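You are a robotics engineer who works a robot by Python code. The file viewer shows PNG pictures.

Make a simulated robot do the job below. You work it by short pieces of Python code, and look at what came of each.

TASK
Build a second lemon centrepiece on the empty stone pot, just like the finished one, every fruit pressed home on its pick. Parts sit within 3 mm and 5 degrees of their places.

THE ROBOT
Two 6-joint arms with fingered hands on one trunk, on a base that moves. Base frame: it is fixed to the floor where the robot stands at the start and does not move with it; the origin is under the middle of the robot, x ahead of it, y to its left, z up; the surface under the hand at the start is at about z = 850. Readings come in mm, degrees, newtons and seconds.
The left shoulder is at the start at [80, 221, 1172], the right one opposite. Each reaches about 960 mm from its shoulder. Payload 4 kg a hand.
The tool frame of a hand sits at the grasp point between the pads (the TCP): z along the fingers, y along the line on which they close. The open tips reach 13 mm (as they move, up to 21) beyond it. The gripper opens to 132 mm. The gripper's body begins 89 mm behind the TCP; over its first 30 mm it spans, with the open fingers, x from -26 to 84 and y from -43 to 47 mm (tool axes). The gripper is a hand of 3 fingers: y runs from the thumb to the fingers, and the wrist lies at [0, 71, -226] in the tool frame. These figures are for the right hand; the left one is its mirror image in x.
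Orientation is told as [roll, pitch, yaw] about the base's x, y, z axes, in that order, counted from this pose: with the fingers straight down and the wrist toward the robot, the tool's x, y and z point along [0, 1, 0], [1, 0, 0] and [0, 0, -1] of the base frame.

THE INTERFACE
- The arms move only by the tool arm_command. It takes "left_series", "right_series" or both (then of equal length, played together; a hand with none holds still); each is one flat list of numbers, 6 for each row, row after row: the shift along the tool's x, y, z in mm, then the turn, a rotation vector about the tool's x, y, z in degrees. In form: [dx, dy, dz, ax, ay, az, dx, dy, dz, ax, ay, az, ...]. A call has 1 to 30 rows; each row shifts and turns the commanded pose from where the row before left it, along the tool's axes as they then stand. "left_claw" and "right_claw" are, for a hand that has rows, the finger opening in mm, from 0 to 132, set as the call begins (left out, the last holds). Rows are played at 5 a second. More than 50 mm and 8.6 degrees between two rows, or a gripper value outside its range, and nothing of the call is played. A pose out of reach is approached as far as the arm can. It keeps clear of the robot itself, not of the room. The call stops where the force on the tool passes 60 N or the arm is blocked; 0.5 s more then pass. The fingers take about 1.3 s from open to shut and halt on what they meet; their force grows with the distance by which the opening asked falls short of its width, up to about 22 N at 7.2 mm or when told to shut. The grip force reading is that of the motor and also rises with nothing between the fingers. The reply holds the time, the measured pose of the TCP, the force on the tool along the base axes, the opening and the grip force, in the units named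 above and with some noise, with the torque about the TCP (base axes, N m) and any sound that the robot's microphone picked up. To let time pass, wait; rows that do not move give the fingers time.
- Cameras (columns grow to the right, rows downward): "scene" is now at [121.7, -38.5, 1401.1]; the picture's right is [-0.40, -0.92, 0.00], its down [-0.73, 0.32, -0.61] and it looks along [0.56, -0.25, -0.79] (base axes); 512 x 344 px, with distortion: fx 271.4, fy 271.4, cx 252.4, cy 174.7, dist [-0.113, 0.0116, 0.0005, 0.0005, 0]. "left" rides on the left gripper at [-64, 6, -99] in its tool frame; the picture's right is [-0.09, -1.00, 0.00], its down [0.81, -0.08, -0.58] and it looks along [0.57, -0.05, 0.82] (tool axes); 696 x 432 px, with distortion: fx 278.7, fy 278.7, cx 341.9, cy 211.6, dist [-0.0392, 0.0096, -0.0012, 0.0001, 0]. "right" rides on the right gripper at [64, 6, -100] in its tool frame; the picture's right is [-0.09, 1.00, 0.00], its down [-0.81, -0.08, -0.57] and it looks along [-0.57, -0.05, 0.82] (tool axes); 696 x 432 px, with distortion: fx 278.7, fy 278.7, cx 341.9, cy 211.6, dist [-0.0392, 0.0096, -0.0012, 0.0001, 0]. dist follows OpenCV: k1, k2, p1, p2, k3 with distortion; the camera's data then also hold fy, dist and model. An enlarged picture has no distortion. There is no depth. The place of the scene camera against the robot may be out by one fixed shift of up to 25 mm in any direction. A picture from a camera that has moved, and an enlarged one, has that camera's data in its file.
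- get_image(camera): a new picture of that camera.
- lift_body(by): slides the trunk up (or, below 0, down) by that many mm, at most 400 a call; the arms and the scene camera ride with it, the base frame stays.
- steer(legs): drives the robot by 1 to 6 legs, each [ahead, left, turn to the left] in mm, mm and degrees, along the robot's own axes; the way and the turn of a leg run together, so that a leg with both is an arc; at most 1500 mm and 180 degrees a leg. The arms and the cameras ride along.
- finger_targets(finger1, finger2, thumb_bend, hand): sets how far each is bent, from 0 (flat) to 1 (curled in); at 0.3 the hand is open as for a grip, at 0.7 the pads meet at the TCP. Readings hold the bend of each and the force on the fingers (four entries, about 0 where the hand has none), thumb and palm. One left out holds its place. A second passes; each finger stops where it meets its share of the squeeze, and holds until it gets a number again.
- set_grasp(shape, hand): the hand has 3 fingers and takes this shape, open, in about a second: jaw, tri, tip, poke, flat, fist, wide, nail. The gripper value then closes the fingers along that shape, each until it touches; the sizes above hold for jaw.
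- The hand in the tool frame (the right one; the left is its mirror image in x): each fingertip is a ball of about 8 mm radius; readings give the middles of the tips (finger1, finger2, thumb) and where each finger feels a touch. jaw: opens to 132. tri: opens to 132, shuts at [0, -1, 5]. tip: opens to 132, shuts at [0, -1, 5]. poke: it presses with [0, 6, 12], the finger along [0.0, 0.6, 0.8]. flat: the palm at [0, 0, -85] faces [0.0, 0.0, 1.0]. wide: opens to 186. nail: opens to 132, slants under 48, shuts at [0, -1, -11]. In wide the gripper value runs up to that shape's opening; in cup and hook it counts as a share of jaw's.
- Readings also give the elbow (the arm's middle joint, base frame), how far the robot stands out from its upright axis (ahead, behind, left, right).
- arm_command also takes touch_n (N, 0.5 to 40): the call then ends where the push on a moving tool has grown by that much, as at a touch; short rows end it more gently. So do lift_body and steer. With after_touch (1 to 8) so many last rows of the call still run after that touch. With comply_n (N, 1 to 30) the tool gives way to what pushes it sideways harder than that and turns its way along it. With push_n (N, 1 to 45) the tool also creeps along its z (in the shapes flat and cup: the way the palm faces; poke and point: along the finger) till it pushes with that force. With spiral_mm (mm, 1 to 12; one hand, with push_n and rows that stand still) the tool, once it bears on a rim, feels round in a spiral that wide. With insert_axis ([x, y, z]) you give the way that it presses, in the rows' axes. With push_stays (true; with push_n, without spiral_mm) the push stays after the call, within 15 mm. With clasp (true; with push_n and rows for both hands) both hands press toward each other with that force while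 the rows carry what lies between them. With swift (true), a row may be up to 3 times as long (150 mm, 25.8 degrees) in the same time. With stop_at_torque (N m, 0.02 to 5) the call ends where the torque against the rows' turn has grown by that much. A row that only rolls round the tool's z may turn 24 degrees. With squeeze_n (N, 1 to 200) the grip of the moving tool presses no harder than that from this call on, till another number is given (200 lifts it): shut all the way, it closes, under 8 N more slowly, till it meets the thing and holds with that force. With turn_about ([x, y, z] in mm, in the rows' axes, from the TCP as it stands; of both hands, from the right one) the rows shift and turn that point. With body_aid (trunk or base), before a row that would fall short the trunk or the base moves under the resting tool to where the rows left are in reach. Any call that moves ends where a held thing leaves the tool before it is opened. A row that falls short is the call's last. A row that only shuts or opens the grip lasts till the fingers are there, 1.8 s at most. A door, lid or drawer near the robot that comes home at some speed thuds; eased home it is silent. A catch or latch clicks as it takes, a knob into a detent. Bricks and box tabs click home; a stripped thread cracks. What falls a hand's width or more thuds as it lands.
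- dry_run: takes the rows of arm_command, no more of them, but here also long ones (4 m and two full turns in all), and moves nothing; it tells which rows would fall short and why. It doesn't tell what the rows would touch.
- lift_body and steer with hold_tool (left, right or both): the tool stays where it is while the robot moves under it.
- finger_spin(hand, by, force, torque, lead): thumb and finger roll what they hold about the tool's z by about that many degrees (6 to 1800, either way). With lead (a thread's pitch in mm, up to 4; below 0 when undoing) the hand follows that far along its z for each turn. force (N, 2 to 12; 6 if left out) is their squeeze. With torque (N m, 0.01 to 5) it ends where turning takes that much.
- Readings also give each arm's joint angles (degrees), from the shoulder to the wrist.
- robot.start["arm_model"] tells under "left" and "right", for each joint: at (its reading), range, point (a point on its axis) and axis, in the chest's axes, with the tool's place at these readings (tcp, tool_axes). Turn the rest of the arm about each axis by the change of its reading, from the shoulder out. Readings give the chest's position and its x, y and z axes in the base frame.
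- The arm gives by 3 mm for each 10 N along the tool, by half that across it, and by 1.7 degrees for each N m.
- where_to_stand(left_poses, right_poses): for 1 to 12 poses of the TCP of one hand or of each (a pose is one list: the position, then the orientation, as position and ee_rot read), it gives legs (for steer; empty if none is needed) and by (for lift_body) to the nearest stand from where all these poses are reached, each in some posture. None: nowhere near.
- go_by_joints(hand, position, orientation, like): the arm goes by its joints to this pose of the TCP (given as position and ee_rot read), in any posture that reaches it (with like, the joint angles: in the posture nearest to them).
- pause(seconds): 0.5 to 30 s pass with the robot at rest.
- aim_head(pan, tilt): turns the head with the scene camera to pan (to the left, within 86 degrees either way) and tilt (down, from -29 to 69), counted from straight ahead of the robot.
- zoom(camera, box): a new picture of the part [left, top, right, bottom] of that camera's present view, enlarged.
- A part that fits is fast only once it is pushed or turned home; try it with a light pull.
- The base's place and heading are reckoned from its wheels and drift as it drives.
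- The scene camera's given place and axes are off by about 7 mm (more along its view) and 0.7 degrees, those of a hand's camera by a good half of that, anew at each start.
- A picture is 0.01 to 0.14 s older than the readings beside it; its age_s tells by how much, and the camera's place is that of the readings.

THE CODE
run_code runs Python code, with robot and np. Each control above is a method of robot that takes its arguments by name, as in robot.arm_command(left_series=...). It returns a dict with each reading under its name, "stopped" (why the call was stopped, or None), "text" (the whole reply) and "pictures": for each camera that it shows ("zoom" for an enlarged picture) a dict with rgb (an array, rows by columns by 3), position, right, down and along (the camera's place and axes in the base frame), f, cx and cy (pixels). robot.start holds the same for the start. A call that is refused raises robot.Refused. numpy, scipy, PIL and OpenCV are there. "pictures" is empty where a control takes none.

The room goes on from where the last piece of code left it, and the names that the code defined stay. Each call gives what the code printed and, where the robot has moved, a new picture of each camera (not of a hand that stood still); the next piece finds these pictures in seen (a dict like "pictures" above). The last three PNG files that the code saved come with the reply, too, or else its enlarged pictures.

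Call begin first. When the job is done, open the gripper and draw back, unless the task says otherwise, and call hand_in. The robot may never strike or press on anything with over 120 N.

Request:
begin()

```text
The code runs in /workdir/runs/start0.
clock: 0.0
left_position: [728.1, 221.0, 640.7]
left_ee_rot: [0.0, -28.6, 0.0]
left_contact_force: [0.0, -0.2, 0.1]
left_ft_torque: [0.01, 0.03, -0.01]
left_opening: 131.9
left_grip_force: 0.0
left_shape: jaw
left_bend: [0.3, 0.3, 0.3]
left_finger forces: [0.0, 0.0, 0.1, 0.0, 0.1, 0.0]
left_fingertips: [[-12.6, 74.0, 4.7], [12.5, 74.4, 5.4], [-0.4, -74.8, 4.4]]
left_joint angles: [0.0, 36.9, 0.0, 56.2, 0.0, -104.3, 0.0]
left_elbow: [334.1, 221.0, 895.2]
right_position: [236.8, -243.7, 1225.7]
right_ee_rot: [0.0, 0.1, 0.0]
right_contact_force: [0.0, 0.3, -0.5]
right_ft_torque: [0.01, 0.02, 0.0]
right_opening: 131.7
right_grip_force: 0.0
right_shape: jaw
right_bend: [0.3, 0.3, 0.3]
right_finger forces: [0.1, 0.0, 0.0, 0.0, 0.1, 0.0]
right_fingertips: [[11.7, 73.6, 5.3], [-12.3, 73.9, 4.3], [0.0, -74.8, 4.5]]
right_joint angles: [5.7, 79.9, 0.0, 132.4, 3.9, 107.9, -3.2]
right_elbow: [452.4, -260.3, 1145.3]
trunk travel left (down, up): [-424.0, 416.0]
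robot x, y, heading: [4.0, 0.1, 0.2]
stands out: [807.0, 290.0, 292.0, 313.0]
chest position: [4.4, 0.6, 1172.4]
chest axes: [[1.0, 0.0, -0.0033], [0.0, 1.0, 0.0001], [0.0033, -0.0001, 1.0]]
head pan, tilt: [-23.7, 52.3]
at 0 s; pictures: scene, right, left
```

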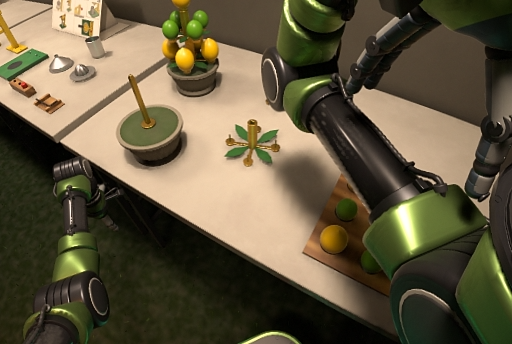

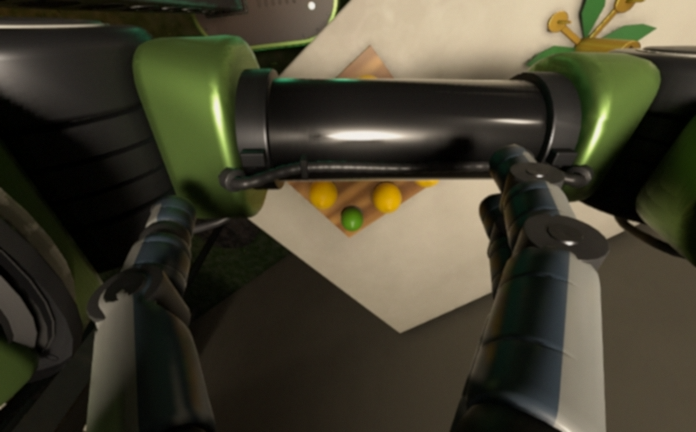

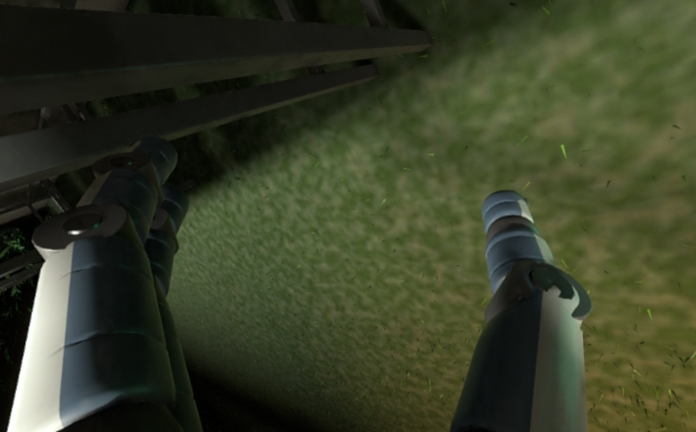

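```python
import numpy as np, cv2
from PIL import Image
print(robot.start.keys())
print(robot.start['arm_model'])
for k,v in robot.start['pictures'].items():
    print(k,{a:b for a,b in v.items() if a!='rgb'})
r=robot.zoom(camera='scene',box=[140,0,260,110])
Image.fromarray(r['pictures']['zoom']['rgb']).save('a.png')
print({a:b for a,b in r['pictures']['zoom'].items() if a!='rgb'}, r['pictures']['zoom']['rgb'].shape)
r=robot.zoom(camera='scene',box=[100,60,300,190])
Image.fromarray(r['pictures']['zoom']['rgb']).save('b.png')
r=robot.zoom(camera='scene',box=[0,0,160,120])
Image.fromarray(r['pictures']['zoom']['rgb']).save('c.png')
```

```text
dict_keys(['stopped', 'text', 'clock', 'left_position', 'left_ee_rot', 'left_contact_force', 'left_ft_torque', 'left_opening', 'left_grip_force', 'left_shape', 'left_bend', 'left_finger forces', 'left_fingertips', 'left_joint angles', 'left_elbow', 'right_position', 'right_ee_rot', 'right_contact_force', 'right_ft_torque', 'right_opening', 'right_grip_force', 'right_shape', 'right_bend', 'right_finger forces', 'right_fingertips', 'right_joint angles', 'right_elbow', 'trunk travel left (down, up)', 'robot x, y, heading', 'stands out', 'chest position', 'chest axes', 'head pan, tilt', 'pictures', 'arm_model'])
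{'left': {'at': [0.0, 36.93, 0.0, 56.16, 0.0, -104.32, 0.0], 'range': [[-107.0, 107.0], [-66.0, 124.0], [0.0, 0.0], [2.0, 147.0], [-164.0, 164.0], [-115.0, 115.0], [-172.0, 172.0]], 'point': [[75.8, 221.0, 104.0], [76.1, 221.0, 0.4], [144.0, 221.0, -89.3], [332.7, 221.0, -275.7], [444.1, 221.0, -307.4], [676.3, 221.0, -294.1], [662.9, 221.0, -362.8]], 'axis': [[-0.0033, 0.0001, 1.0], [0.0, -1.0, 0.0001], [0.0, 0.0, 0.0], [0.0, -1.0, 0.0001], [-0.9984, -0.0001, -0.0572], [0.0001, -1.0, 0.0001], [0.1915, 0.0001, 0.9815]], 'slides': [False, False, False, False, False, False, False], 'tcp': [723.7, 221.0, -525.7], 'tool_axes': [[-0.0001, 1.0, -0.0001], [0.8749, 0.0002, 0.4842], [0.4842, -0.0001, -0.8749]]}, 'right': {'at': [5.74, 79.87, 0.0, 132.41, 3.86, 107.95, -3.21], 'range': [[-107.0, 107.0], [-66.0, 124.0], [0.0, 0.0], [2.0, 147.0], [-164.0, 164.0], [-115.0, 115.0], [-172.0, 172.0]], 'point': [[75.8, -220.6, 104.0], [76.1, -220.7, 0.4], [186.4, -231.7, -19.0], [450.2, -258.2, -26.9], [423.6, -255.6, 85.8], [299.3, -243.1, 282.0], [254.6, -243.1, 228.1]], 'axis': [[0.0033, -0.0001, -1.0], [-0.1, -0.995, -0.0002], [0.0, 0.0, 0.0], [-0.1, -0.995, -0.0002], [-0.5342, 0.0535, 0.8436], [-0.0433, -0.9984, 0.0359], [-0.6385, 0.0, -0.7696]], 'slides': [False, False, False, False, False, False, False], 'tcp': [229.9, -243.2, 56.0], 'tool_axes': [[0.0001, 1.0, -0.0002], [1.0, -0.0001, 0.0055], [0.0055, -0.0002, -1.0]]}}
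scene {'position': array([ 121.7,  -38.5, 1401.1]), 'right': array([-0.4026, -0.9154,  0.0012]), 'down': array([-0.7258,  0.3184, -0.6097]), 'along': array([ 0.5578, -0.2463, -0.7926]), 'f': 271.4, 'cx': 252.4, 'cy': 174.7, 'fy': 271.4, 'dist': array([-0.113 ,  0.0116,  0.0005,  0.0005,  0.    ]), 'model': 'radial', 'age_s': 0.034}
right {'position': array([ 244.8, -180.1, 1326.4]), 'right': array([ 0.9955, -0.095 , -0.0019]), 'down': array([-0.0767, -0.8151,  0.5742]), 'along': array([-0.056 , -0.5715, -0.8187]), 'f': 278.7, 'cx': 341.9, 'cy': 211.6, 'fy': 278.7, 'dist': array([-0.0392,  0.0096, -0.0012,  0.0001,  0.    ]), 'model': 'radial', 'age_s': 0.046}
left {'position': array([686. , 155.6, 732.2]), 'right': array([-0.8739, -0.0935, -0.477 ]), 'down': array([-0.3432,  0.8138,  0.4691]), 'along': array([ 0.3443,  0.5736, -0.7433]), 'f': 278.7, 'cx': 341.9, 'cy': 211.6, 'fy': 278.7, 'dist': array([-0.0392,  0.0096, -0.0012,  0.0001,  0.    ]), 'model': 'radial', 'age_s': 0.027}
{'position': array([ 121.7,  -38.5, 1401.1]), 'right': array([-0.4026, -0.9154,  0.0012]), 'down': array([-0.7258,  0.3184, -0.6097]), 'along': array([ 0.5578, -0.2463, -0.7926]), 'f': 760.2, 'cx': 414.6, 'cy': 527.9, 'age_s': 0.034} (346, 512, 3)
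at 0 s; pictures: a.png, b.png, c.png
```

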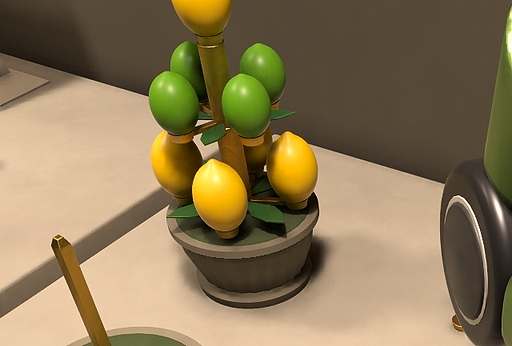

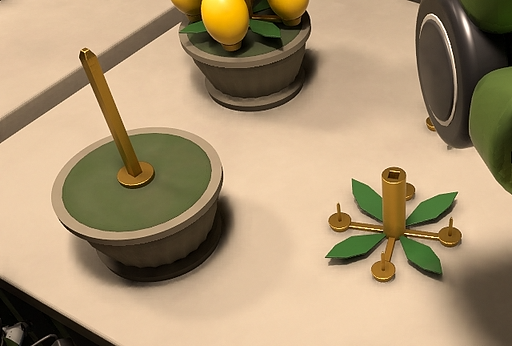

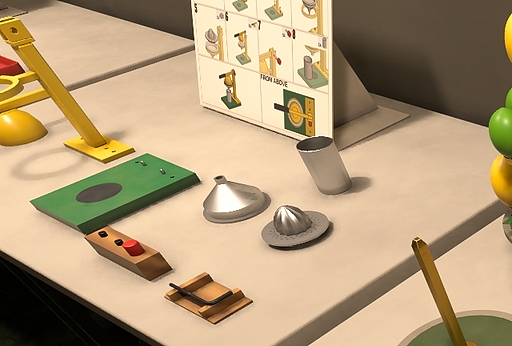

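```python
from scipy.spatial.transform import Rotation as Rot
def ray(p,u,v):
    fx=p['f']; fy=p.get('fy',fx)
    if 'dist' in p and p['dist'] is not None:
        K=np.array([[fx,0,p['cx']],[0,fy,p['cy']],[0,0,1.]])
        xy=cv2.undistortPointsIter(np.array([[[u,v]]],float),K,np.array(p['dist'],float),None,None,(cv2.TERM_CRITERIA_COUNT|cv2.TERM_CRITERIA_EPS,50,1e-9))[0,0]
    else:
        xy=np.array([(u-p['cx'])/fx,(v-p['cy'])/fy])
    d=np.array(p['along'])+xy[0]*np.array(p['right'])+xy[1]*np.array(p['down'])
    return np.array(p['position'],float),d/np.linalg.norm(d)
def onz(p,u,v,z):
    o,d=ray(p,u,v); return o+d*(z-o[2])/d[2]
def proj(p,X):
    X=np.atleast_2d(np.array(X,float))-np.array(p['position'])
    c=np.stack([X@np.array(p['right']),X@np.array(p['down']),X@np.array(p['along'])],1)
    x=c[:,0]/c[:,2]; y=c[:,1]/c[:,2]
    if 'dist' in p and p['dist'] is not None:
        k1,k2,p1,p2,k3=p['dist']; r2=x*x+y*y; f=1+k1*r2+k2*r2*r2+k3*r2**3
        x,y=x*f+2*p1*x*y+p2*(r2+2*x*x), y*f+p1*(r2+2*y*y)+2*p2*x*y
    return np.stack([x*p['f']+p['cx'],y*p.get('fy',p['f'])+p['cy']],1)
def tri(obs):
    A=np.zeros((3,3));b=np.zeros(3);rs=[]
    for p,u,v in obs:
        o,d=ray(p,u,v);M=np.eye(3)-np.outer(d,d);A+=M;b+=M@o;rs.append((o,M))
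    X=np.linalg.solve(A,b)
    return X,[round(float(np.linalg.norm(M@(X-o))),2) for o,M in rs]
def save(p,n): Image.fromarray(p['rgb'] if isinstance(p,dict) else p).save(n)
np.set_printoptions(precision=1,suppress=True)
S0=robot.start['pictures']['scene']
for n,uv in dict(edgeL=(57,143),edgeR=(390,334),back1=(222,43),back2=(480,130),pot=(152,152),done=(195,84),tier=(252,150),board1=(303,252),board2=(342,173)).items():
    print(n,onz(S0,*uv,850))
R0=robot.start['pictures']['right']
for n,uv in dict(corner=(401,332),c2=(240,215),b1=(351,237),b2=(370,45)).items():
    print(n,onz(R0,*uv,850))
ims=[]
for pan,tilt in [(-60,50),(20,40),(-25,25)]:
    r=robot.aim_head(pan=pan,tilt=tilt)
    p=robot.get_image(camera='scene')['pictures']['scene']
    save(p,f'h{pan}.png')
```

```text
edgeL [858.7 283.8 850. ]
edgeR [  65.2 -293.5  850. ]
back1 [1214.7 -377.2  850. ]
back2 [ 379.7 -966.9  850. ]
pot [695.1  14.4 850. ]
done [ 961.6 -186.7  850. ]
tier [ 588.7 -243.3  850. ]
board1 [ 276.8 -224.8  850. ]
board2 [ 420.9 -425.9  850. ]
corner [ 348.4 -974.3  850. ]
c2 [  -3.6 -501.3  850. ]
b1 [ 225.9 -583.5  850. ]
b2 [ 282.4 -216.2  850. ]
at 5 s; pictures: scene, h-60.png, h20.png, h-25.png
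```

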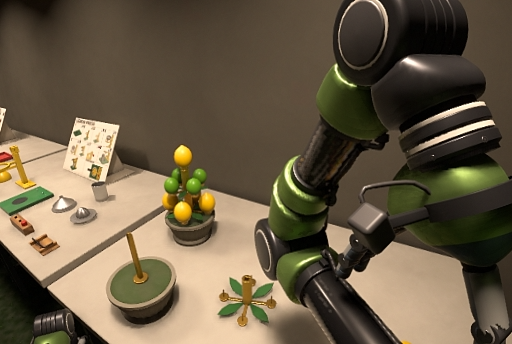

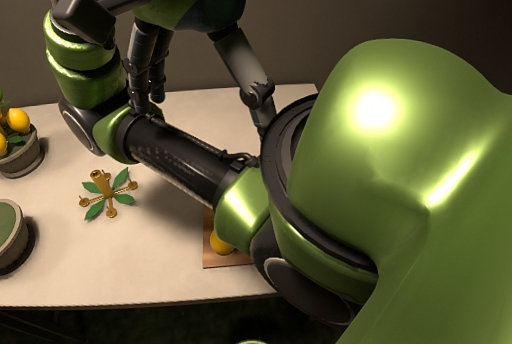

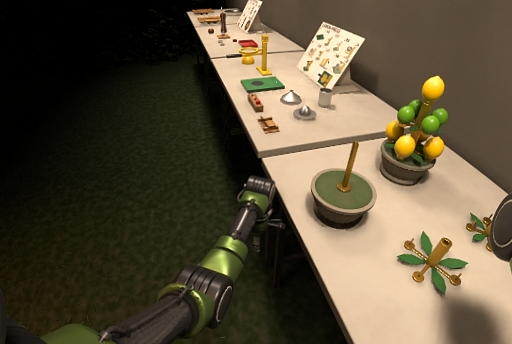

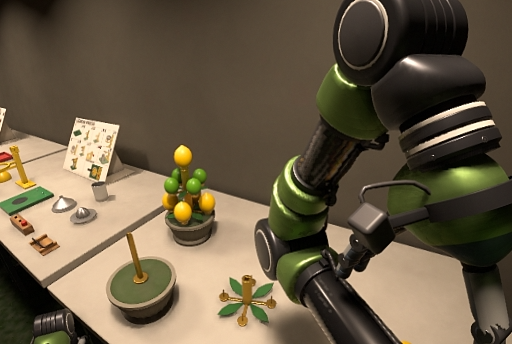

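```python
for pan,tilt in [(86,45),(86,69),(0,69)]:
    r=robot.aim_head(pan=pan,tilt=tilt)
    p=robot.get_image(camera='scene')['pictures']['scene']
    save(p,f'h{pan}_{tilt}.png')
```

```text
at 10 s; pictures: scene, h86_45.png, h86_69.png, h0_69.png
```

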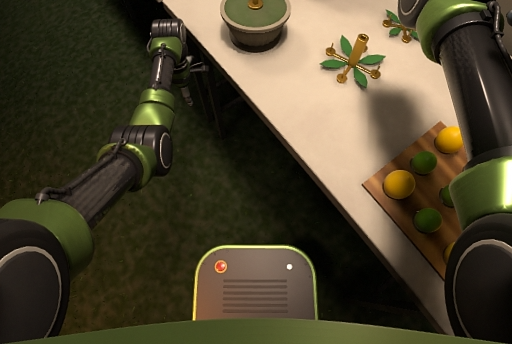

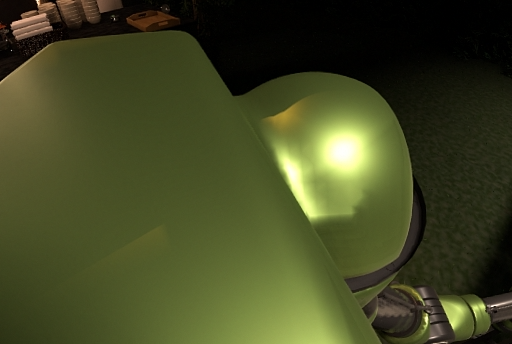

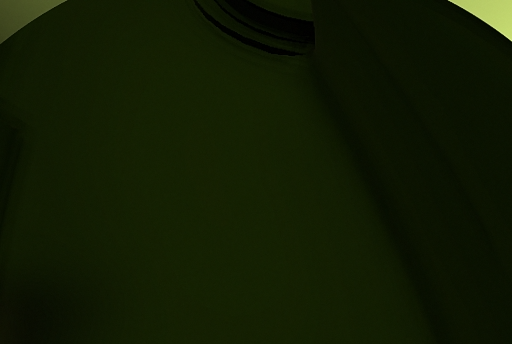

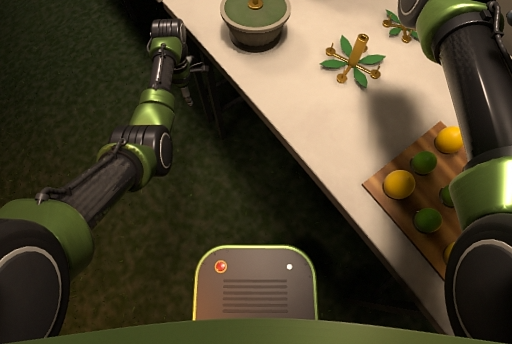

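```python
R00=np.array([[0,1,0],[1,0,0],[0,0,-1.]]).T
def rpy2R(e): return Rot.from_euler('xyz',e,degrees=True).as_matrix()@R00
def R2rpy(R): return Rot.from_matrix(R@R00.T).as_euler('xyz',degrees=True)
ST={}
def upd(r):
    ST.update({k:v for k,v in r.items() if k not in('pictures',)}); return r
def pose(h): return np.array(ST[h+'_position'],float), rpy2R(ST[h+'_ee_rot'])
def show(h=None):
    for k in ([h] if h else ['left','right']):
        print(k,ST[k+'_position'],ST[k+'_ee_rot'],'F',ST[k+'_contact_force'],'T',ST[k+'_ft_torque'],'open',ST[k+'_opening'],'grip',ST[k+'_grip_force'],'J',ST[k+'_joint angles'],'elb',ST[k+'_elbow'])
    print('stopped',ST['stopped'],'base',ST.get('robot x, y, heading'),'chest',ST.get('chest position'),'t',ST['clock'])
robot.aim_head(pan=-20,tilt=55)
r=upd(robot.steer(legs=[[-150,230,0]]))
print(r['text'])
```

```text
clock: 14.3
left_position: [574.4, 456.9, 641.2]
left_ee_rot: [0.0, -28.5, 0.4]
left_contact_force: [0.3, 0.3, 0.1]
left_ft_torque: [0.03, -0.01, 0.01]
left_opening: 131.9
left_grip_force: 0.1
left_shape: jaw
left_bend: [0.3, 0.3, 0.3]
left_finger forces: [0.0, 0.1, 0.0, 0.1, 0.0, 0.1]
left_fingertips: [[-12.6, 74.0, 4.7], [12.5, 74.4, 5.4], [-0.4, -74.8, 4.4]]
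left_joint angles: [0.0, 37.0, 0.0, 56.1, 0.0, -104.3, 0.0]
left_elbow: [181.8, 452.9, 897.4]
right_position: [87.4, -11.3, 1225.4]
right_ee_rot: [0.0, 0.0, 0.4]
right_contact_force: [-0.2, 0.6, -0.4]
right_ft_torque: [0.01, -0.02, 0.02]
right_opening: 131.7
right_grip_force: 0.0
right_shape: jaw
right_bend: [0.3, 0.3, 0.3]
right_finger forces: [0.0, 0.0, 0.0, 0.1, 0.1, 0.0]
right_fingertips: [[11.7, 73.6, 5.3], [-12.3, 73.9, 4.3], [0.0, -74.8, 4.5]]
right_joint angles: [5.7, 79.8, 0.0, 132.4, 3.8, 107.9, -3.2]
right_elbow: [304.7, -24.6, 1143.1]
trunk travel left (down, up): [-424.0, 416.0]
robot x, y, heading: [-154.2, 229.9, 0.5]
stands out: [807.0, 290.0, 292.0, 313.0]
chest position: [-148.1, 229.5, 1171.3]
chest axes: [[1.0, 0.007, -0.0035], [-0.007, 1.0, 0.0004], [0.0035, -0.0004, 1.0]]
head pan, tilt: [-19.9, 55.1]
at 14 s; pictures: scene, right, left
```

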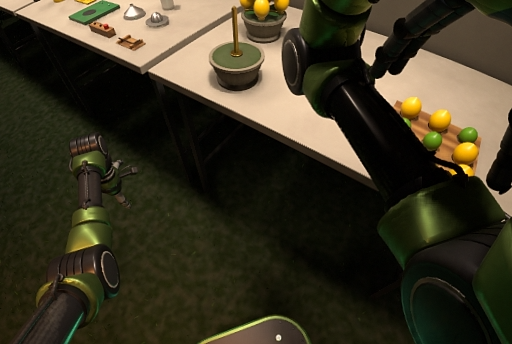

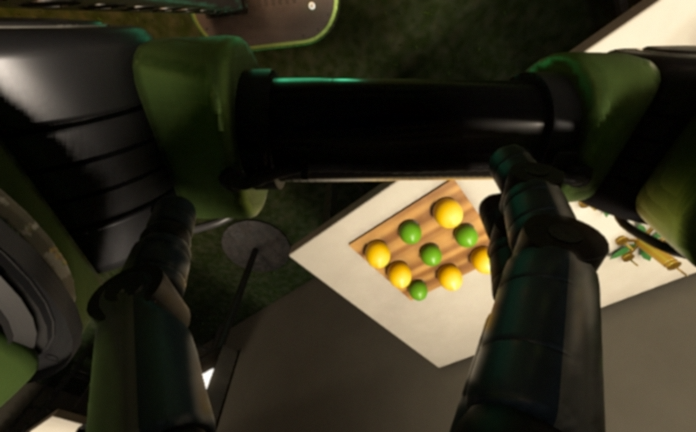

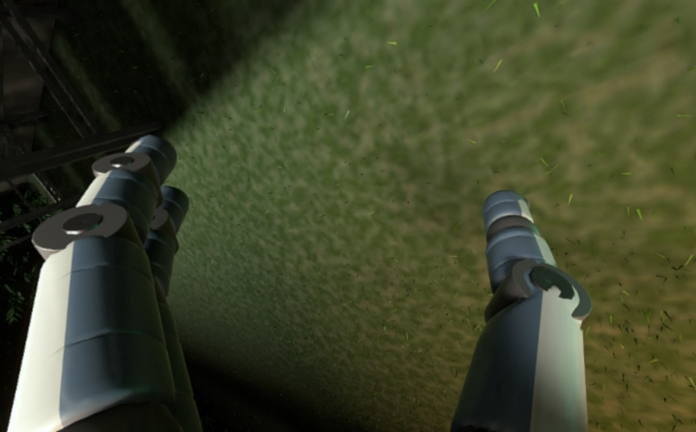

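```python
from scipy.optimize import least_squares
AM=robot.start['arm_model']
def fk_chest(h,q,pts=False):
    m=AM[h]; R=np.eye(3); t=np.zeros(3); P=[]
    for i in range(7):
        a=np.array(m['axis'][i]); p=np.array(m['point'][i])
        P.append(R@p+t)
        if np.linalg.norm(a)<.5: continue
        Ri=Rot.from_rotvec(a/np.linalg.norm(a)*np.radians(q[i]-m['at'][i])).as_matrix()
        t=R@(p-Ri@p)+t; R=R@Ri
    X=R@np.array(m['tcp'])+t; RR=R@np.array(m['tool_axes']).T
    return (X,RR,np.array(P)) if pts else (X,RR)
def chest():
    return np.array(ST['chest position']),np.array(ST['chest axes']).T
def fk(h,q,ch=None,pts=False):
    c,C=ch or chest(); o=fk_chest(h,q,True)
    return (c+C@o[0],C@o[1],o[2]@C.T+c) if pts else (c+C@o[0],C@o[1])
IDX=[0,1,3,4,5,6]
def ik(h,X,R,q0=None,ch=None,allsol=False):
    rg=np.array(AM[h]['range'])[IDX]
    def f(x):
        q=np.zeros(7);q[IDX]=x; a,b=fk(h,q,ch)
        return np.r_[a-X,Rot.from_matrix(b@R.T).as_rotvec()*200]
    seeds=[np.array(q0)[IDX]] if q0 is not None else [[0,30,70,a,b,c] for a in(-90,0,90) for b in(-70,70) for c in (-110,0,110)]
    sols=[]
    for s in seeds:
        s=np.clip(s,rg[:,0]+.1,rg[:,1]-.1)
        o=least_squares(f,s,bounds=(rg[:,0],rg[:,1]),max_nfev=60)
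        if np.linalg.norm(o.fun)<1:
            q=np.zeros(7);q[IDX]=o.x
            if not any(np.abs(q-z).max()<3 for z in sols): sols.append(q)
    return sols
for h in('left','right'):
    a,b=fk(h,ST[h+'_joint angles']); print(a,R2rpy(b),ST[h+'_position'])
ch=(np.array([0,0,1400.]),np.eye(3))
for X in ([450,100,950],[450,100,1200],[500,-500,890]):
  for yaw in (0,45,90,135,180,-135,-90,-45):
    print(X,yaw,ik('right',np.array(X,float),rpy2R([0,0,yaw]),ch=ch))
```

```text
[572.7 455.8 643.6] [  0.  -28.8   0.4] [574.4, 456.9, 641.2]
[  83.6  -11.8 1226.3] [0.  0.  0.4] [87.4, -11.3, 1225.4]
[450, 100, 950] 0 []
[450, 100, 950] 45 []
[450, 100, 950] 90 []
[450, 100, 950] 135 [array([ -48.9,   20.4,    0. ,   95. ,  -43.5, -111.7, -104.3]), array([-48.9,  20.4,   0. ,  95. , 136.5, 111.8,  75.7])]
[450, 100, 950] 180 [array([ -46.7,   13.2,    0. ,  105.5,  -27.8,  -89. , -140.3]), array([-46.7,  13.2,   0. , 105.5, 152.2,  89. ,  39.7])]
[450, 100, 950] -135 []
[450, 100, 950] -90 [array([-33.8,  14.3,   0. , 103.8,  32.4, -92.7, 133. ]), array([ -33.8,   14.3,    0. ,  103.8, -147.6,   92.7,  -47. ])]
[450, 100, 950] -45 []
[450, 100, 1200] 0 []
[450, 100, 1200] 45 []
[450, 100, 1200] 90 []
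[450, 100, 1200] 135 []
[450, 100, 1200] 180 []
[450, 100, 1200] -135 []
[450, 100, 1200] -90 []
[450, 100, 1200] -45 []
[500, -500, 890] 0 []
[500, -500, 890] 45 [array([  25.9,   23.4,    0. ,   80. ,  -41.2, -112.6,  -84.3]), array([ 25.9,  23.4,   0. ,  80. , 138.8, 112.6,  95.8])]
[500, -500, 890] 90 [array([  26.3,   15. ,    0. ,   92.4,  -35.3,  -87.7, -121.2]), array([ 26.3,  15. ,   0. ,  92.4, 144.7,  87.7,  58.8])]
[500, -500, 890] 135 [array([  31.6,   10. ,    0. ,   99.2,   -9.2,  -70.4, -166.6])]
[500, -500, 890] 180 [array([  38.4,   11.7,    0. ,   96.9, -155.9,   76.7,  -37.2]), array([ 38.4,  11.7,   0. ,  96.9,  24.1, -76.7, 142.8])]
[500, -500, 890] -135 [array([  41.4,   19. ,    0. ,   86.7, -139.5,   99.9,  -77. ]), array([ 41.4,  19. ,   0. ,  86.7,  40.5, -99.9, 103. ])]
[500, -500, 890] -90 []
[500, -500, 890] -45 []
at 14 s; pictures: none, as the robot has not moved
```

```python
r=upd(robot.lift_body(by=350)); show()
c,C=chest()
for h,s in(('left',1),('right',-1)):
    for q in ([20,0,0,110,0,-60,0],[20,0,0,120,0,-60,90],[20,0,0,120,0,-60,-90],[20,-10,0,120,0,-70,0],[30,-10,0,110,0,-70,0]):
        X,R=fk(h,q); print(h,q,X-c,R2rpy(R),R[:,2].round(2),R[:,0].round(2))
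```

```text
left [574.3, 457.2, 641.6] [0.0, -28.5, 0.4] F [0.2, 0.5, 0.3] T [0.0, 0.01, 0.01] open 131.9 grip 0.0 J [0.0, 37.0, 0.0, 56.1, 0.0, -104.4, 0.0] elb [179.2, 456.1, 895.8]
right [87.4, -10.9, 1225.2] [0.0, 0.0, 0.4] F [-0.2, -0.1, -0.6] T [0.02, 0.02, 0.0] open 131.7 grip 0.0 J [5.6, 79.8, 0.0, 132.4, 3.8, 108.0, -3.2] elb [302.4, -21.7, 1141.1]
stopped the arm was blocked (arm near the robot's body); the commanded pose is now the measured one base [-154.2, 229.9, 0.5] chest [-148.3, 229.7, 1171.3] t 15.0
left [20, 0, 0, 110, 0, -60, 0] [ 635.   430.  -364.3] [-134.5  -90.   154.9] [0.9 0.3 0. ] [-0.3  0.9 -0. ]
left [20, 0, 0, 120, 0, -60, 90] [ 551.1  495.7 -345.9] [-66.1 -18.7 146.4] [ 0.4  0.8 -0.4] [-0.5 -0.2 -0.9]
left [20, 0, 0, 120, 0, -60, -90] [ 614.4  325.3 -345.9] [  66.1  -18.8 -105.6] [ 0.8 -0.4 -0.4] [0.5 0.2 0.9]
left [20, -10, 0, 120, 0, -70, 0] [ 558.7  401.6 -403.3] [ -0.  -80.   20.4] [ 0.9  0.3 -0.2] [-0.3  0.9 -0. ]
left [30, -10, 0, 110, 0, -70, 0] [ 508.9  476.3 -497.4] [ -0.  -70.   30.4] [ 0.8  0.5 -0.3] [-0.5  0.9 -0. ]
right [20, 0, 0, 110, 0, -60, 0] [ 640.9 -420.8 -364.2] [-83.9 -90.   64.3] [ 0.9 -0.3 -0. ] [ 0.3  0.9 -0. ]
right [20, 0, 0, 120, 0, -60, 90] [ 557.9 -487.6 -345.9] [  66.1  -18.8 -145.6] [ 0.4 -0.8 -0.4] [ 0.5 -0.2  0.9]
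right [20, 0, 0, 120, 0, -60, -90] [ 618.9 -316.4 -345.8] [-66.1 -18.7 106.4] [ 0.8  0.4 -0.4] [-0.5  0.2 -0.9]
right [20, -10, 0, 120, 0, -70, 0] [ 564.3 -393.5 -403.2] [ -0.1 -80.  -19.5] [ 0.9 -0.3 -0.2] [ 0.3  0.9 -0. ]
right [30, -10, 0, 110, 0, -70, 0] [ 515.4 -468.9 -497.3] [ -0.  -70.  -29.6] [ 0.8 -0.5 -0.3] [ 0.5  0.9 -0. ]
at 15 s; pictures: scene
```

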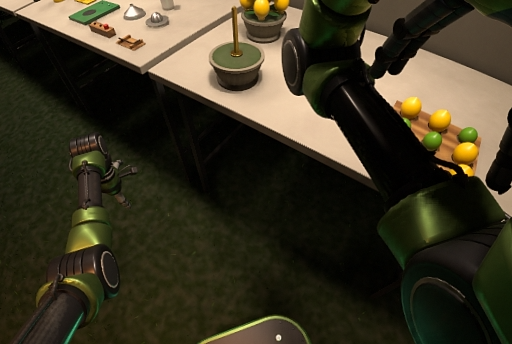

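```python
def goq(h,q):
    X,R=fk(h,q)
    r=upd(robot.go_by_joints(hand=h,position=[float(a) for a in X],orientation=[float(a) for a in R2rpy(R)],like=[float(a) for a in q]))
    show(h); return r
q=[10,55,0,110,0,-100,0]
X,R=fk('right',q);print(X,R2rpy(R))
goq('right',q)
```

```text
[ 610.  -105.6 1298.2] [-180.   -75.   170.4]
Traceback (most recent call last):
  File "code7", line 8, in <module>
    goq('right',q)
    ~~~^^^^^^^^^^^
  File "code7", line 4, in goq
    r=upd(robot.go_by_joints(hand=h,position=[float(a) for a in X],orientation=[float(a) for a in R2rpy(R)],like=[float(a) for a in q]))
          ~~~~~~~~~~~~~~~~~~^^^^^^^^^^^^^^^^^^^^^^^^^^^^^^^^^^^^^^^^^^^^^^^^^^^^^^^^^^^^^^^^^^^^^^^^^^^^^^^^^^^^^^^^^^^^^^^^^^^^^^^^^^^
Refused: it found no way there; nothing moved
at 15 s; pictures: scene
```

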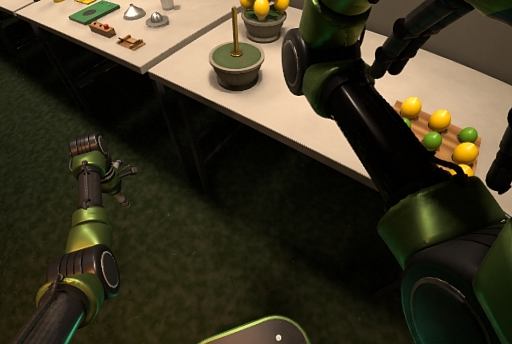

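```python
def rows_from(P0,R0,poses):
    rows=[]
    for P,R in poses:
        rows.append(np.r_[R0.T@(P-P0),np.degrees(Rot.from_matrix(R0.T@R).as_rotvec())]); P0,R0=P,R
    return np.array(rows)
def flat(rows): return [float(round(a,3)) for a in np.array(rows).ravel()]
def qpath(h,q1,n=None):
    q0=np.array(ST[h+'_joint angles']);q1=np.array(q1,float)
    for n in ([n] if n else range(1,200)):
        ps=[fk(h,q0+(q1-q0)*(i+1)/n) for i in range(n)]
        rows=rows_from(*fk(h,q0),ps)
        if np.linalg.norm(rows[:,:3],axis=1).max()<42 and np.linalg.norm(rows[:,3:],axis=1).max()<7.5: break
    return rows,ps
rows,ps=qpath('right',[8,75,0,120,3.8,40,-3.2])
print(len(rows),[p[0] for p in ps][::3])
print(robot.dry_run(right_series=flat(rows))['text'])
```

```text
12 [array([  64. ,  -11. , 1237.7]), array([  15.4,   -9.4, 1289.8]), array([  -9.6,   -8.2, 1362.5]), array([  -4.5,   -8.9, 1446.1])]
right hand would fall short: row 1, 2, 3, 4, 5, 6, 7, 8, 9, 10, 11, 12 (row 1: the arm would meet the robot's body; short by 23.0 mm and 7.0 degrees; another posture of the arm reaches the last pose; with body_aid the robot looks for a place from which the rows are in reach)
right fingertips at the last pose, as now bent (base frame): [[22.0, 4.0, 1428.0], [19.0, -20.0, 1428.0], [9.0, -11.0, 1576.0]]
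at 15 s; pictures: scene
```

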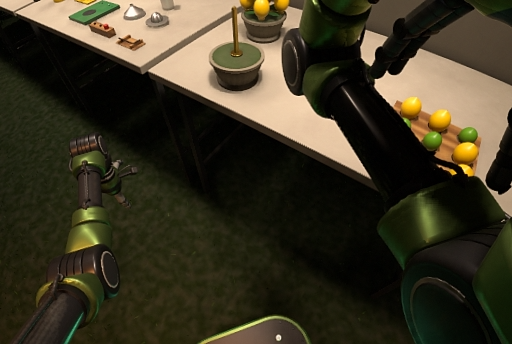

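```python
for q in ([8,75,0,100,3.8,108,-3.2],[8,65,0,110,3.8,108,-3.2],[8,60,0,100,3.8,90,-3.2]):
    rows,ps=qpath('right',q)
    print(len(rows),ps[-1][0])
    print(robot.dry_run(right_series=flat(rows))['text'])
```

```text
5 [ 173.7  -30.  1311. ]
every row is in reach
right fingertips at the last pose, as now bent (base frame): [[232.0, -17.0, 1262.0], [231.0, -41.0, 1261.0], [113.0, -28.0, 1352.0]]
5 [ 157.7  -27.8 1247.3]
every row is in reach
right fingertips at the last pose, as now bent (base frame): [[216.0, -15.0, 1199.0], [215.0, -39.0, 1197.0], [97.0, -26.0, 1289.0]]
10 [ 186.2  -34.2 1314.6]
every row is in reach
right fingertips at the last pose, as now bent (base frame): [[210.0, -18.0, 1244.0], [208.0, -42.0, 1242.0], [158.0, -36.0, 1383.0]]
at 15 s; pictures: scene
```

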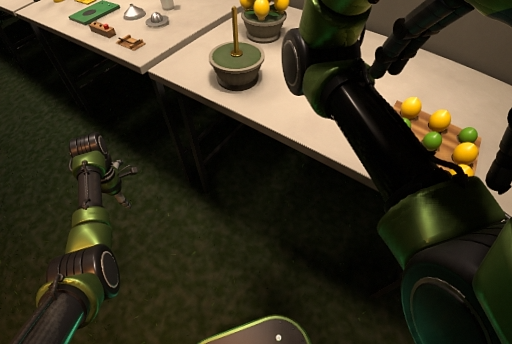

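```python
def play(h,rows,**kw):
    rows=np.array(rows); r=None
    for i in range(0,len(rows),30):
        r=upd(robot.arm_command(**{h+'_series':flat(rows[i:i+30])},**kw))
        if r['stopped']: break
    return r
rows,ps=qpath('right',[8,60,0,95,3.8,90,-3.2])
play('right',rows); show('right')
r=upd(robot.lift_body(by=350)); show()
```

```text
right [87.4, -10.9, 1225.1] [0.0, 0.0, 0.4] F [-0.5, -0.6, 0.2] T [0.01, 0.0, 0.02] open 131.7 grip 0.1 J [5.6, 79.7, 0.0, 132.5, 3.8, 108.0, -3.2] elb [302.4, -21.7, 1141.1]
stopped stopped in row 1 (right hand): the arm was blocked (arm near the robot's body); the commanded pose is now the measured one base [-154.2, 229.9, 0.5] chest [-148.3, 229.6, 1171.3] t 15.5
left [574.3, 458.6, 643.6] [0.0, -28.5, 0.4] F [0.7, -0.2, -0.7] T [0.01, 0.0, -0.01] open 131.9 grip 0.0 J [0.1, 37.0, 0.0, 56.4, 0.0, -104.7, -0.1] elb [183.2, 456.4, 894.7]
right [88.2, -8.6, 1228.5] [0.0, 0.1, 0.4] F [-0.2, 0.0, 0.0] T [-0.02, 0.03, -0.01] open 131.7 grip 0.0 J [5.6, 79.9, 0.0, 132.1, 3.7, 108.2, -3.1] elb [304.2, -21.5, 1143.5]
stopped the arm was blocked (arm near the robot's body); the commanded pose is now the measured one base [-154.3, 229.9, 0.5] chest [-149.0, 231.1, 1173.1] t 16.4
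at 16 s; pictures: scene
```

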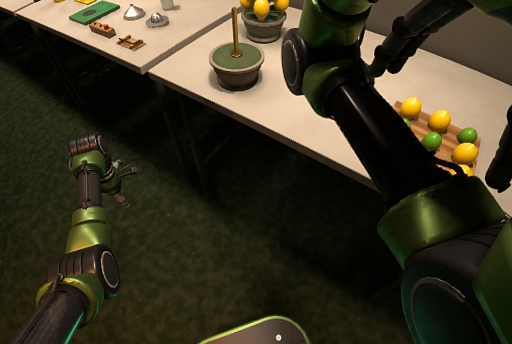

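```python
rows=[[0,2,-8,0,0,0]]*5
print(robot.dry_run(right_series=flat(rows))['text'])
r=play('right',rows); print(r['text'])
```

```text
every row is in reach
right fingertips at the last pose, as now bent (base frame): [[170.0, 2.0, 1263.0], [170.0, -22.0, 1263.0], [21.0, -11.0, 1264.0]]
clock: 18.7
left_position: [574.1, 458.6, 644.0]
left_ee_rot: [0.0, -28.5, 0.4]
left_contact_force: [0.5, -0.1, 0.5]
left_ft_torque: [-0.02, 0.04, 0.0]
left_opening: 131.9
left_grip_force: 0.1
left_shape: jaw
left_bend: [0.3, 0.3, 0.3]
left_finger forces: [0.0, 0.0, 0.1, 0.0, 0.1, 0.0]
left_fingertips: [[-12.6, 74.0, 4.7], [12.5, 74.4, 5.4], [-0.4, -74.8, 4.4]]
left_joint angles: [0.1, 36.9, 0.0, 56.5, 0.0, -104.8, -0.1]
left_elbow: [180.4, 453.5, 895.2]
right_position: [95.8, -9.8, 1268.7]
right_ee_rot: [0.0, 0.0, 0.4]
right_contact_force: [-0.2, 0.3, 0.9]
right_ft_torque: [0.0, -0.01, -0.01]
right_opening: 131.7
right_grip_force: 0.1
right_shape: jaw
right_bend: [0.3, 0.3, 0.3]
right_finger forces: [0.1, 0.0, 0.0, 0.0, 0.0, 0.0]
right_fingertips: [[11.7, 73.6, 5.3], [-12.3, 73.9, 4.3], [0.0, -74.8, 4.5]]
right_joint angles: [5.5, 85.7, 0.0, 125.0, 3.7, 109.5, -3.0]
right_elbow: [304.1, -23.6, 1180.2]
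right joints allow a turn about the tool's z of: [100.0, -80.0]
trunk travel left (down, up): [-425.0, 415.0]
robot x, y, heading: [-154.2, 229.9, 0.5]
stands out: [807.0, 290.0, 292.0, 311.0]
chest position: [-149.5, 231.1, 1172.7]
chest axes: [[1.0, 0.0069, -0.0033], [-0.0069, 1.0, 0.0002], [0.0033, -0.0002, 1.0]]
head pan, tilt: [-19.9, 55.1]
stops so far: 3
at 19 s; pictures: scene, right
```

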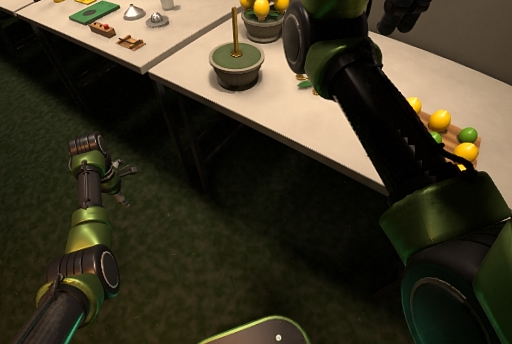

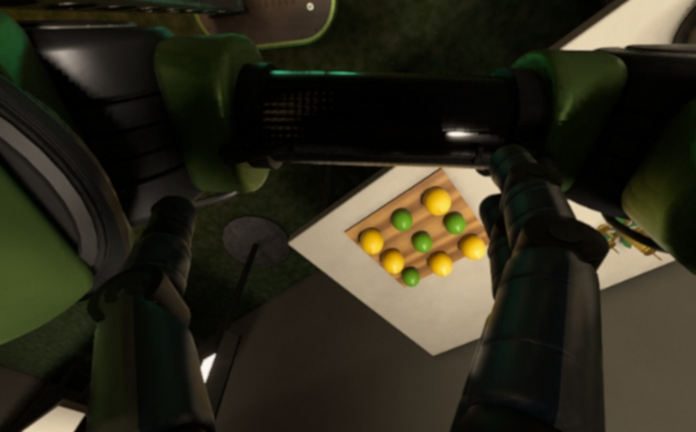

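```python
rows,ps=qpath('right',[8,80,0,100,3.8,105,-3.2],n=10)
r=play('right',rows); show('right')
if not r['stopped']:
    r=upd(robot.lift_body(by=350)); show()
```

```text
right [158.1, -26.0, 1341.6] [3.6, 35.0, -0.8] F [-0.6, -0.2, 0.3] T [0.02, -0.02, 0.03] open 131.7 grip 0.1 J [7.8, 80.1, 0.0, 99.8, 3.7, 105.1, -3.0] elb [299.8, -36.3, 1144.1]
stopped None base [-154.2, 229.9, 0.5] chest [-149.2, 231.0, 1172.7] t 21.2
left [572.1, 457.4, 994.7] [0.0, -28.5, 0.4] F [0.3, 0.2, 0.2] T [0.0, 0.01, 0.01] open 131.9 grip 0.1 J [0.0, 36.7, 0.0, 57.3, 0.0, -105.2, 0.0] elb [179.9, 455.2, 1239.2]
right [157.8, -26.3, 1692.3] [3.6, 35.0, -0.8] F [0.2, 0.6, 0.3] T [0.06, 0.02, 0.03] open 131.7 grip 0.1 J [7.8, 80.3, 0.0, 99.7, 3.7, 104.9, -3.1] elb [300.4, -38.5, 1496.0]
stopped None base [-154.2, 229.9, 0.5] chest [-147.2, 231.4, 1521.0] t 26.3
at 26 s; pictures: scene, right, left
```

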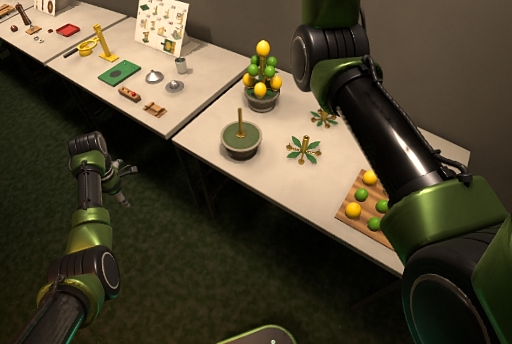

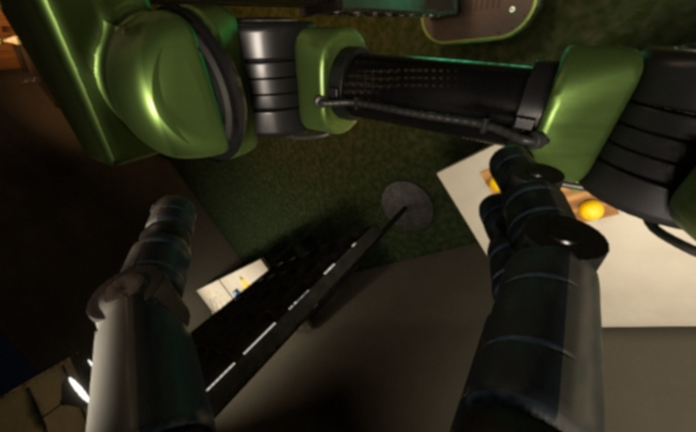

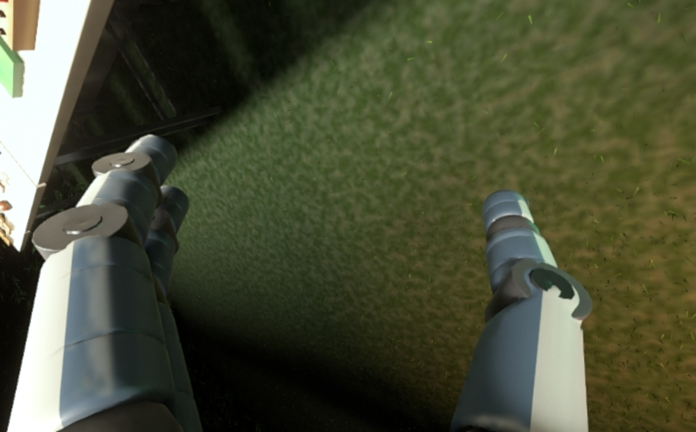

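```python
for q in ([12,55,0,90,3.7,40,-3],[12,45,0,100,3.7,-30,-3],[15,25,0,110,0,-80,-60]):
    print(fk('right',q)[0])
    try:
        r=goq('right',q)
    except robot.Refused as e:
        print('ref',e); 
        rows,ps=qpath('right',q); t=robot.dry_run(right_series=flat(rows[:30]))['text'];print(len(rows),t)
        break
    if r['stopped']: break
```

```text
[ 366.5  -87.3 1804.8]
ref it found no way there; nothing moved
14 every row is in reach
right fingertips at the last pose, as now bent (base frame): [[318.0, -63.0, 1755.0], [313.0, -87.0, 1754.0], [419.0, -101.0, 1859.0]]
at 26 s; pictures: scene
```

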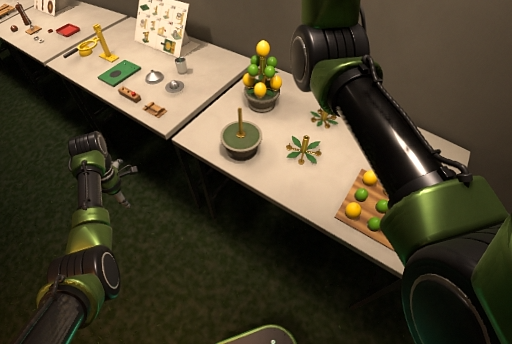

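```python
def goq_rows(h,q):
    rows,ps=qpath(h,q)
    for i in range(0,len(rows),30):
        t=robot.dry_run(**{h+'_series':flat(rows[i:i+30])})['text']
        if 'every row is in reach' not in t: print(t); return None
        r=play(h,rows[i:i+30])
        if r['stopped']: show(h); return None
    show(h); return r
for q in ([12,45,0,90,3.7,40,-3],[12,35,0,100,3.7,-30,-3],[15,20,0,110,0,-80,-60]):
    if goq_rows('right',q) is None: break
```

```text
right [412.8, -95.6, 1718.9] [177.0, 34.6, 166.1] F [0.0, -0.3, -0.7] T [-0.02, 0.0, -0.01] open 131.7 grip 0.1 J [11.9, 45.0, 0.0, 89.9, 4.0, 40.1, -3.5] elb [214.6, -49.3, 1281.6]
stopped None base [-154.2, 229.9, 0.5] chest [-147.2, 231.3, 1521.0] t 30.2
right [622.0, -122.2, 1594.5] [-179.6, -35.0, 169.9] F [0.5, -0.2, 0.4] T [0.01, 0.0, -0.01] open 131.7 grip 0.0 J [11.9, 35.0, 0.0, 100.3, 3.7, -30.1, -3.1] elb [171.0, -35.1, 1235.3]
stopped None base [-154.2, 229.9, 0.5] chest [-147.4, 231.2, 1521.0] t 32.9
right [575.9, -75.9, 1263.4] [-69.1, -45.1, 95.1] F [1.1, 0.4, -0.4] T [-0.02, 0.01, 0.01] open 131.7 grip 0.1 J [14.9, 19.8, 0.0, 110.4, -0.1, -80.5, -59.8] elb [88.7, -29.8, 1180.4]
stopped None base [-154.2, 229.9, 0.5] chest [-147.5, 230.7, 1521.5] t 35.7
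at 36 s; pictures: scene, right
```

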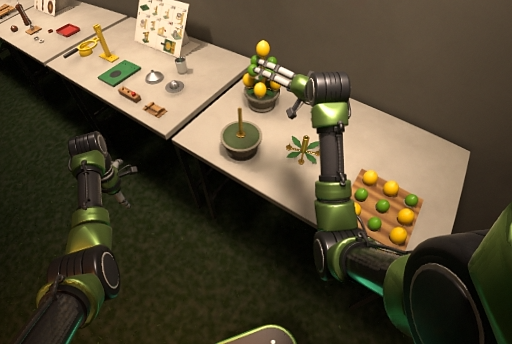

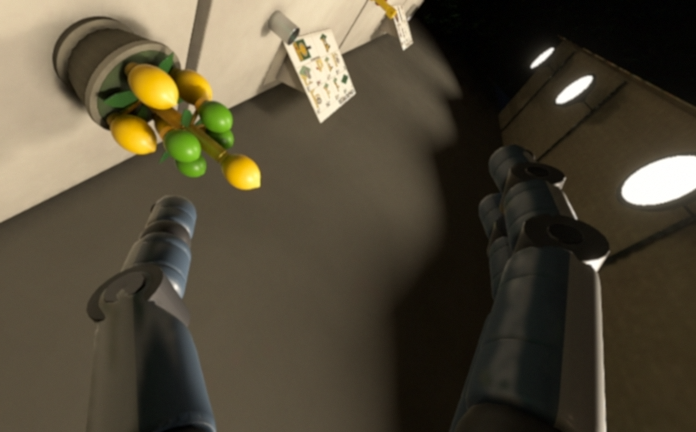

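```python
q=[15,15,0,125,0,-70,70]
for h in('left','right'):
    X,R=fk(h,q); print(X)
    goq_rows(h,q)
```

```text
[ 481.4  693.5 1361.5]
left [485.6, 695.2, 1354.3] [-85.9, -28.0, 140.8] F [0.2, -0.2, 0.3] T [0.0, -0.04, 0.0] open 131.9 grip 0.1 J [15.1, 15.1, 0.0, 124.2, 0.0, -69.6, 70.2] elb [55.0, 487.6, 1169.3]
stopped None base [-154.2, 229.9, 0.5] chest [-149.4, 231.3, 1522.2] t 39.5
[ 485.8 -222.3 1362.6]
right [492.1, -226.3, 1358.7] [86.3, -28.0, -140.2] F [0.4, 0.7, 1.2] T [-0.01, -0.02, 0.0] open 131.7 grip 0.1 J [15.2, 15.4, 0.0, 124.4, 0.0, -69.8, 69.9] elb [60.0, -21.7, 1169.0]
stopped None base [-154.2, 229.9, 0.5] chest [-149.7, 231.3, 1522.2] t 43.7
at 44 s; pictures: scene, right, left
```

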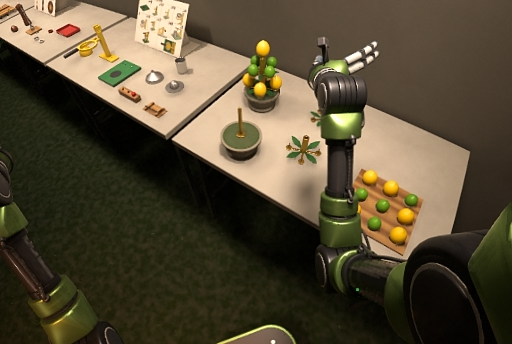

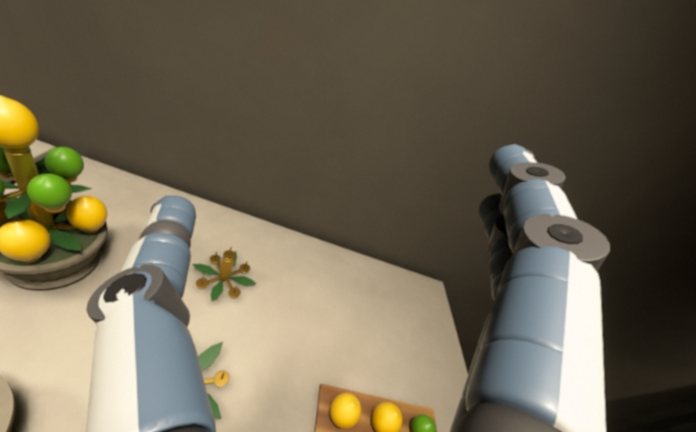

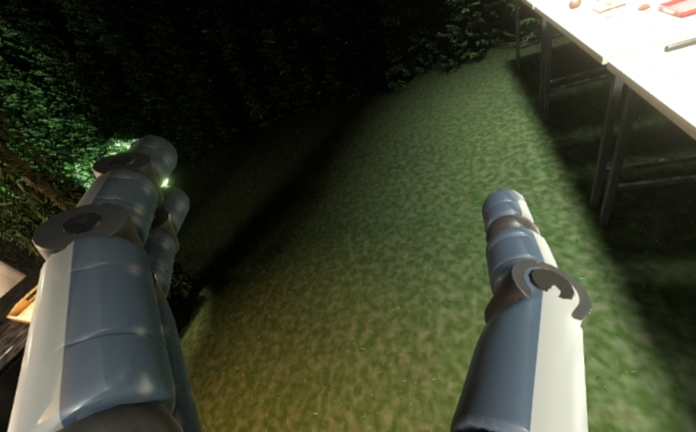

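```python
S=seen['scene']
o,d=ray(S,264,41); 
for z in(1100,1150,1200,1250): print(z,onz(S,264,41,z))
for uv in [(172,139),(400,277),(470,152),(262,102)]: print(onz(S,*uv,850))
```

```text
1100 [1079.5 -251.3 1100. ]
1150 [ 993.4 -216.3 1150. ]
1200 [ 907.2 -181.3 1200. ]
1250 [ 821.1 -146.3 1250. ]
[857.7 266.5 850. ]
[   0.  -331.6  850. ]
[  336.5 -1007.4   850. ]
[ 954.  -201.2  850. ]
at 44 s; pictures: none, as the robot has not moved
```

```python
r=upd(robot.steer(legs=[[300,60,-30],[60,60,-25]])); show()
upd(robot.aim_head(pan=0,tilt=55))
```

```text
left [990.2, -33.0, 1353.8] [-86.0, -28.0, 86.3] F [0.2, -0.5, -0.6] T [-0.03, -0.01, 0.02] open 131.9 grip 0.1 J [15.0, 14.9, 0.0, 124.4, -0.1, -69.7, 70.2] elb [573.5, 197.2, 1166.5]
right [242.5, -571.1, 1358.6] [86.4, -28.0, 165.1] F [0.5, 0.3, 0.2] T [-0.01, 0.01, -0.01] open 131.7 grip 0.1 J [15.2, 15.3, 0.0, 124.5, 0.0, -69.8, 69.8] elb [159.0, -105.4, 1167.4]
stopped None base [241.6, 212.6, -54.0] chest [243.5, 214.0, 1519.7] t 47.6
at 49 s; pictures: scene, right, left
```

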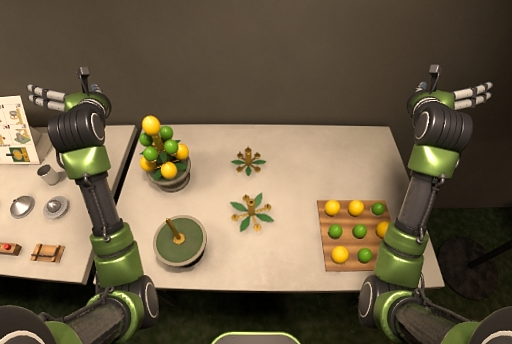

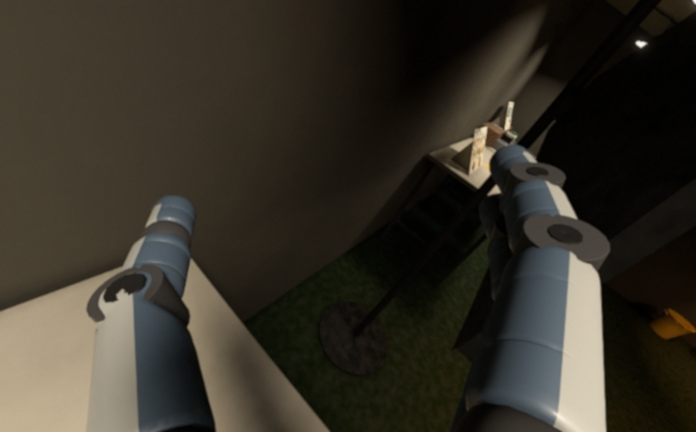

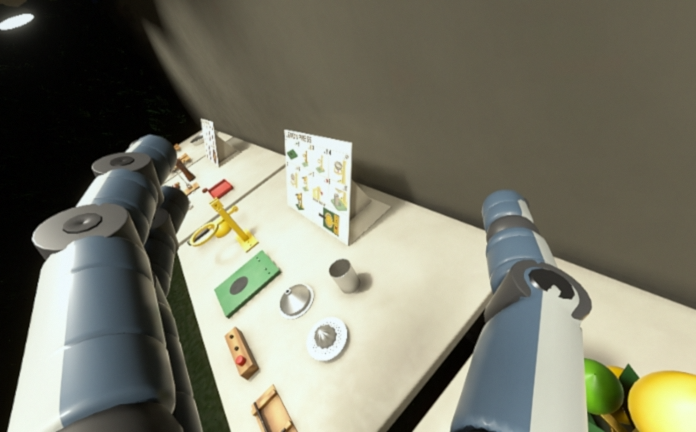

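```python
def zoom(cam,box,name=None):
    p=robot.zoom(camera=cam,box=[float(b) for b in box])['pictures']['zoom']
    if name: save(p,name)
    return p
Z1=zoom('scene',[110,110,230,195],'a.png')
Z2=zoom('scene',[170,140,320,240],'b.png')
Z3=zoom('scene',[300,190,425,275],'c.png')
Z4=zoom('scene',[135,205,230,272])
```

```text
at 49 s; pictures: a.png, b.png, c.png
```

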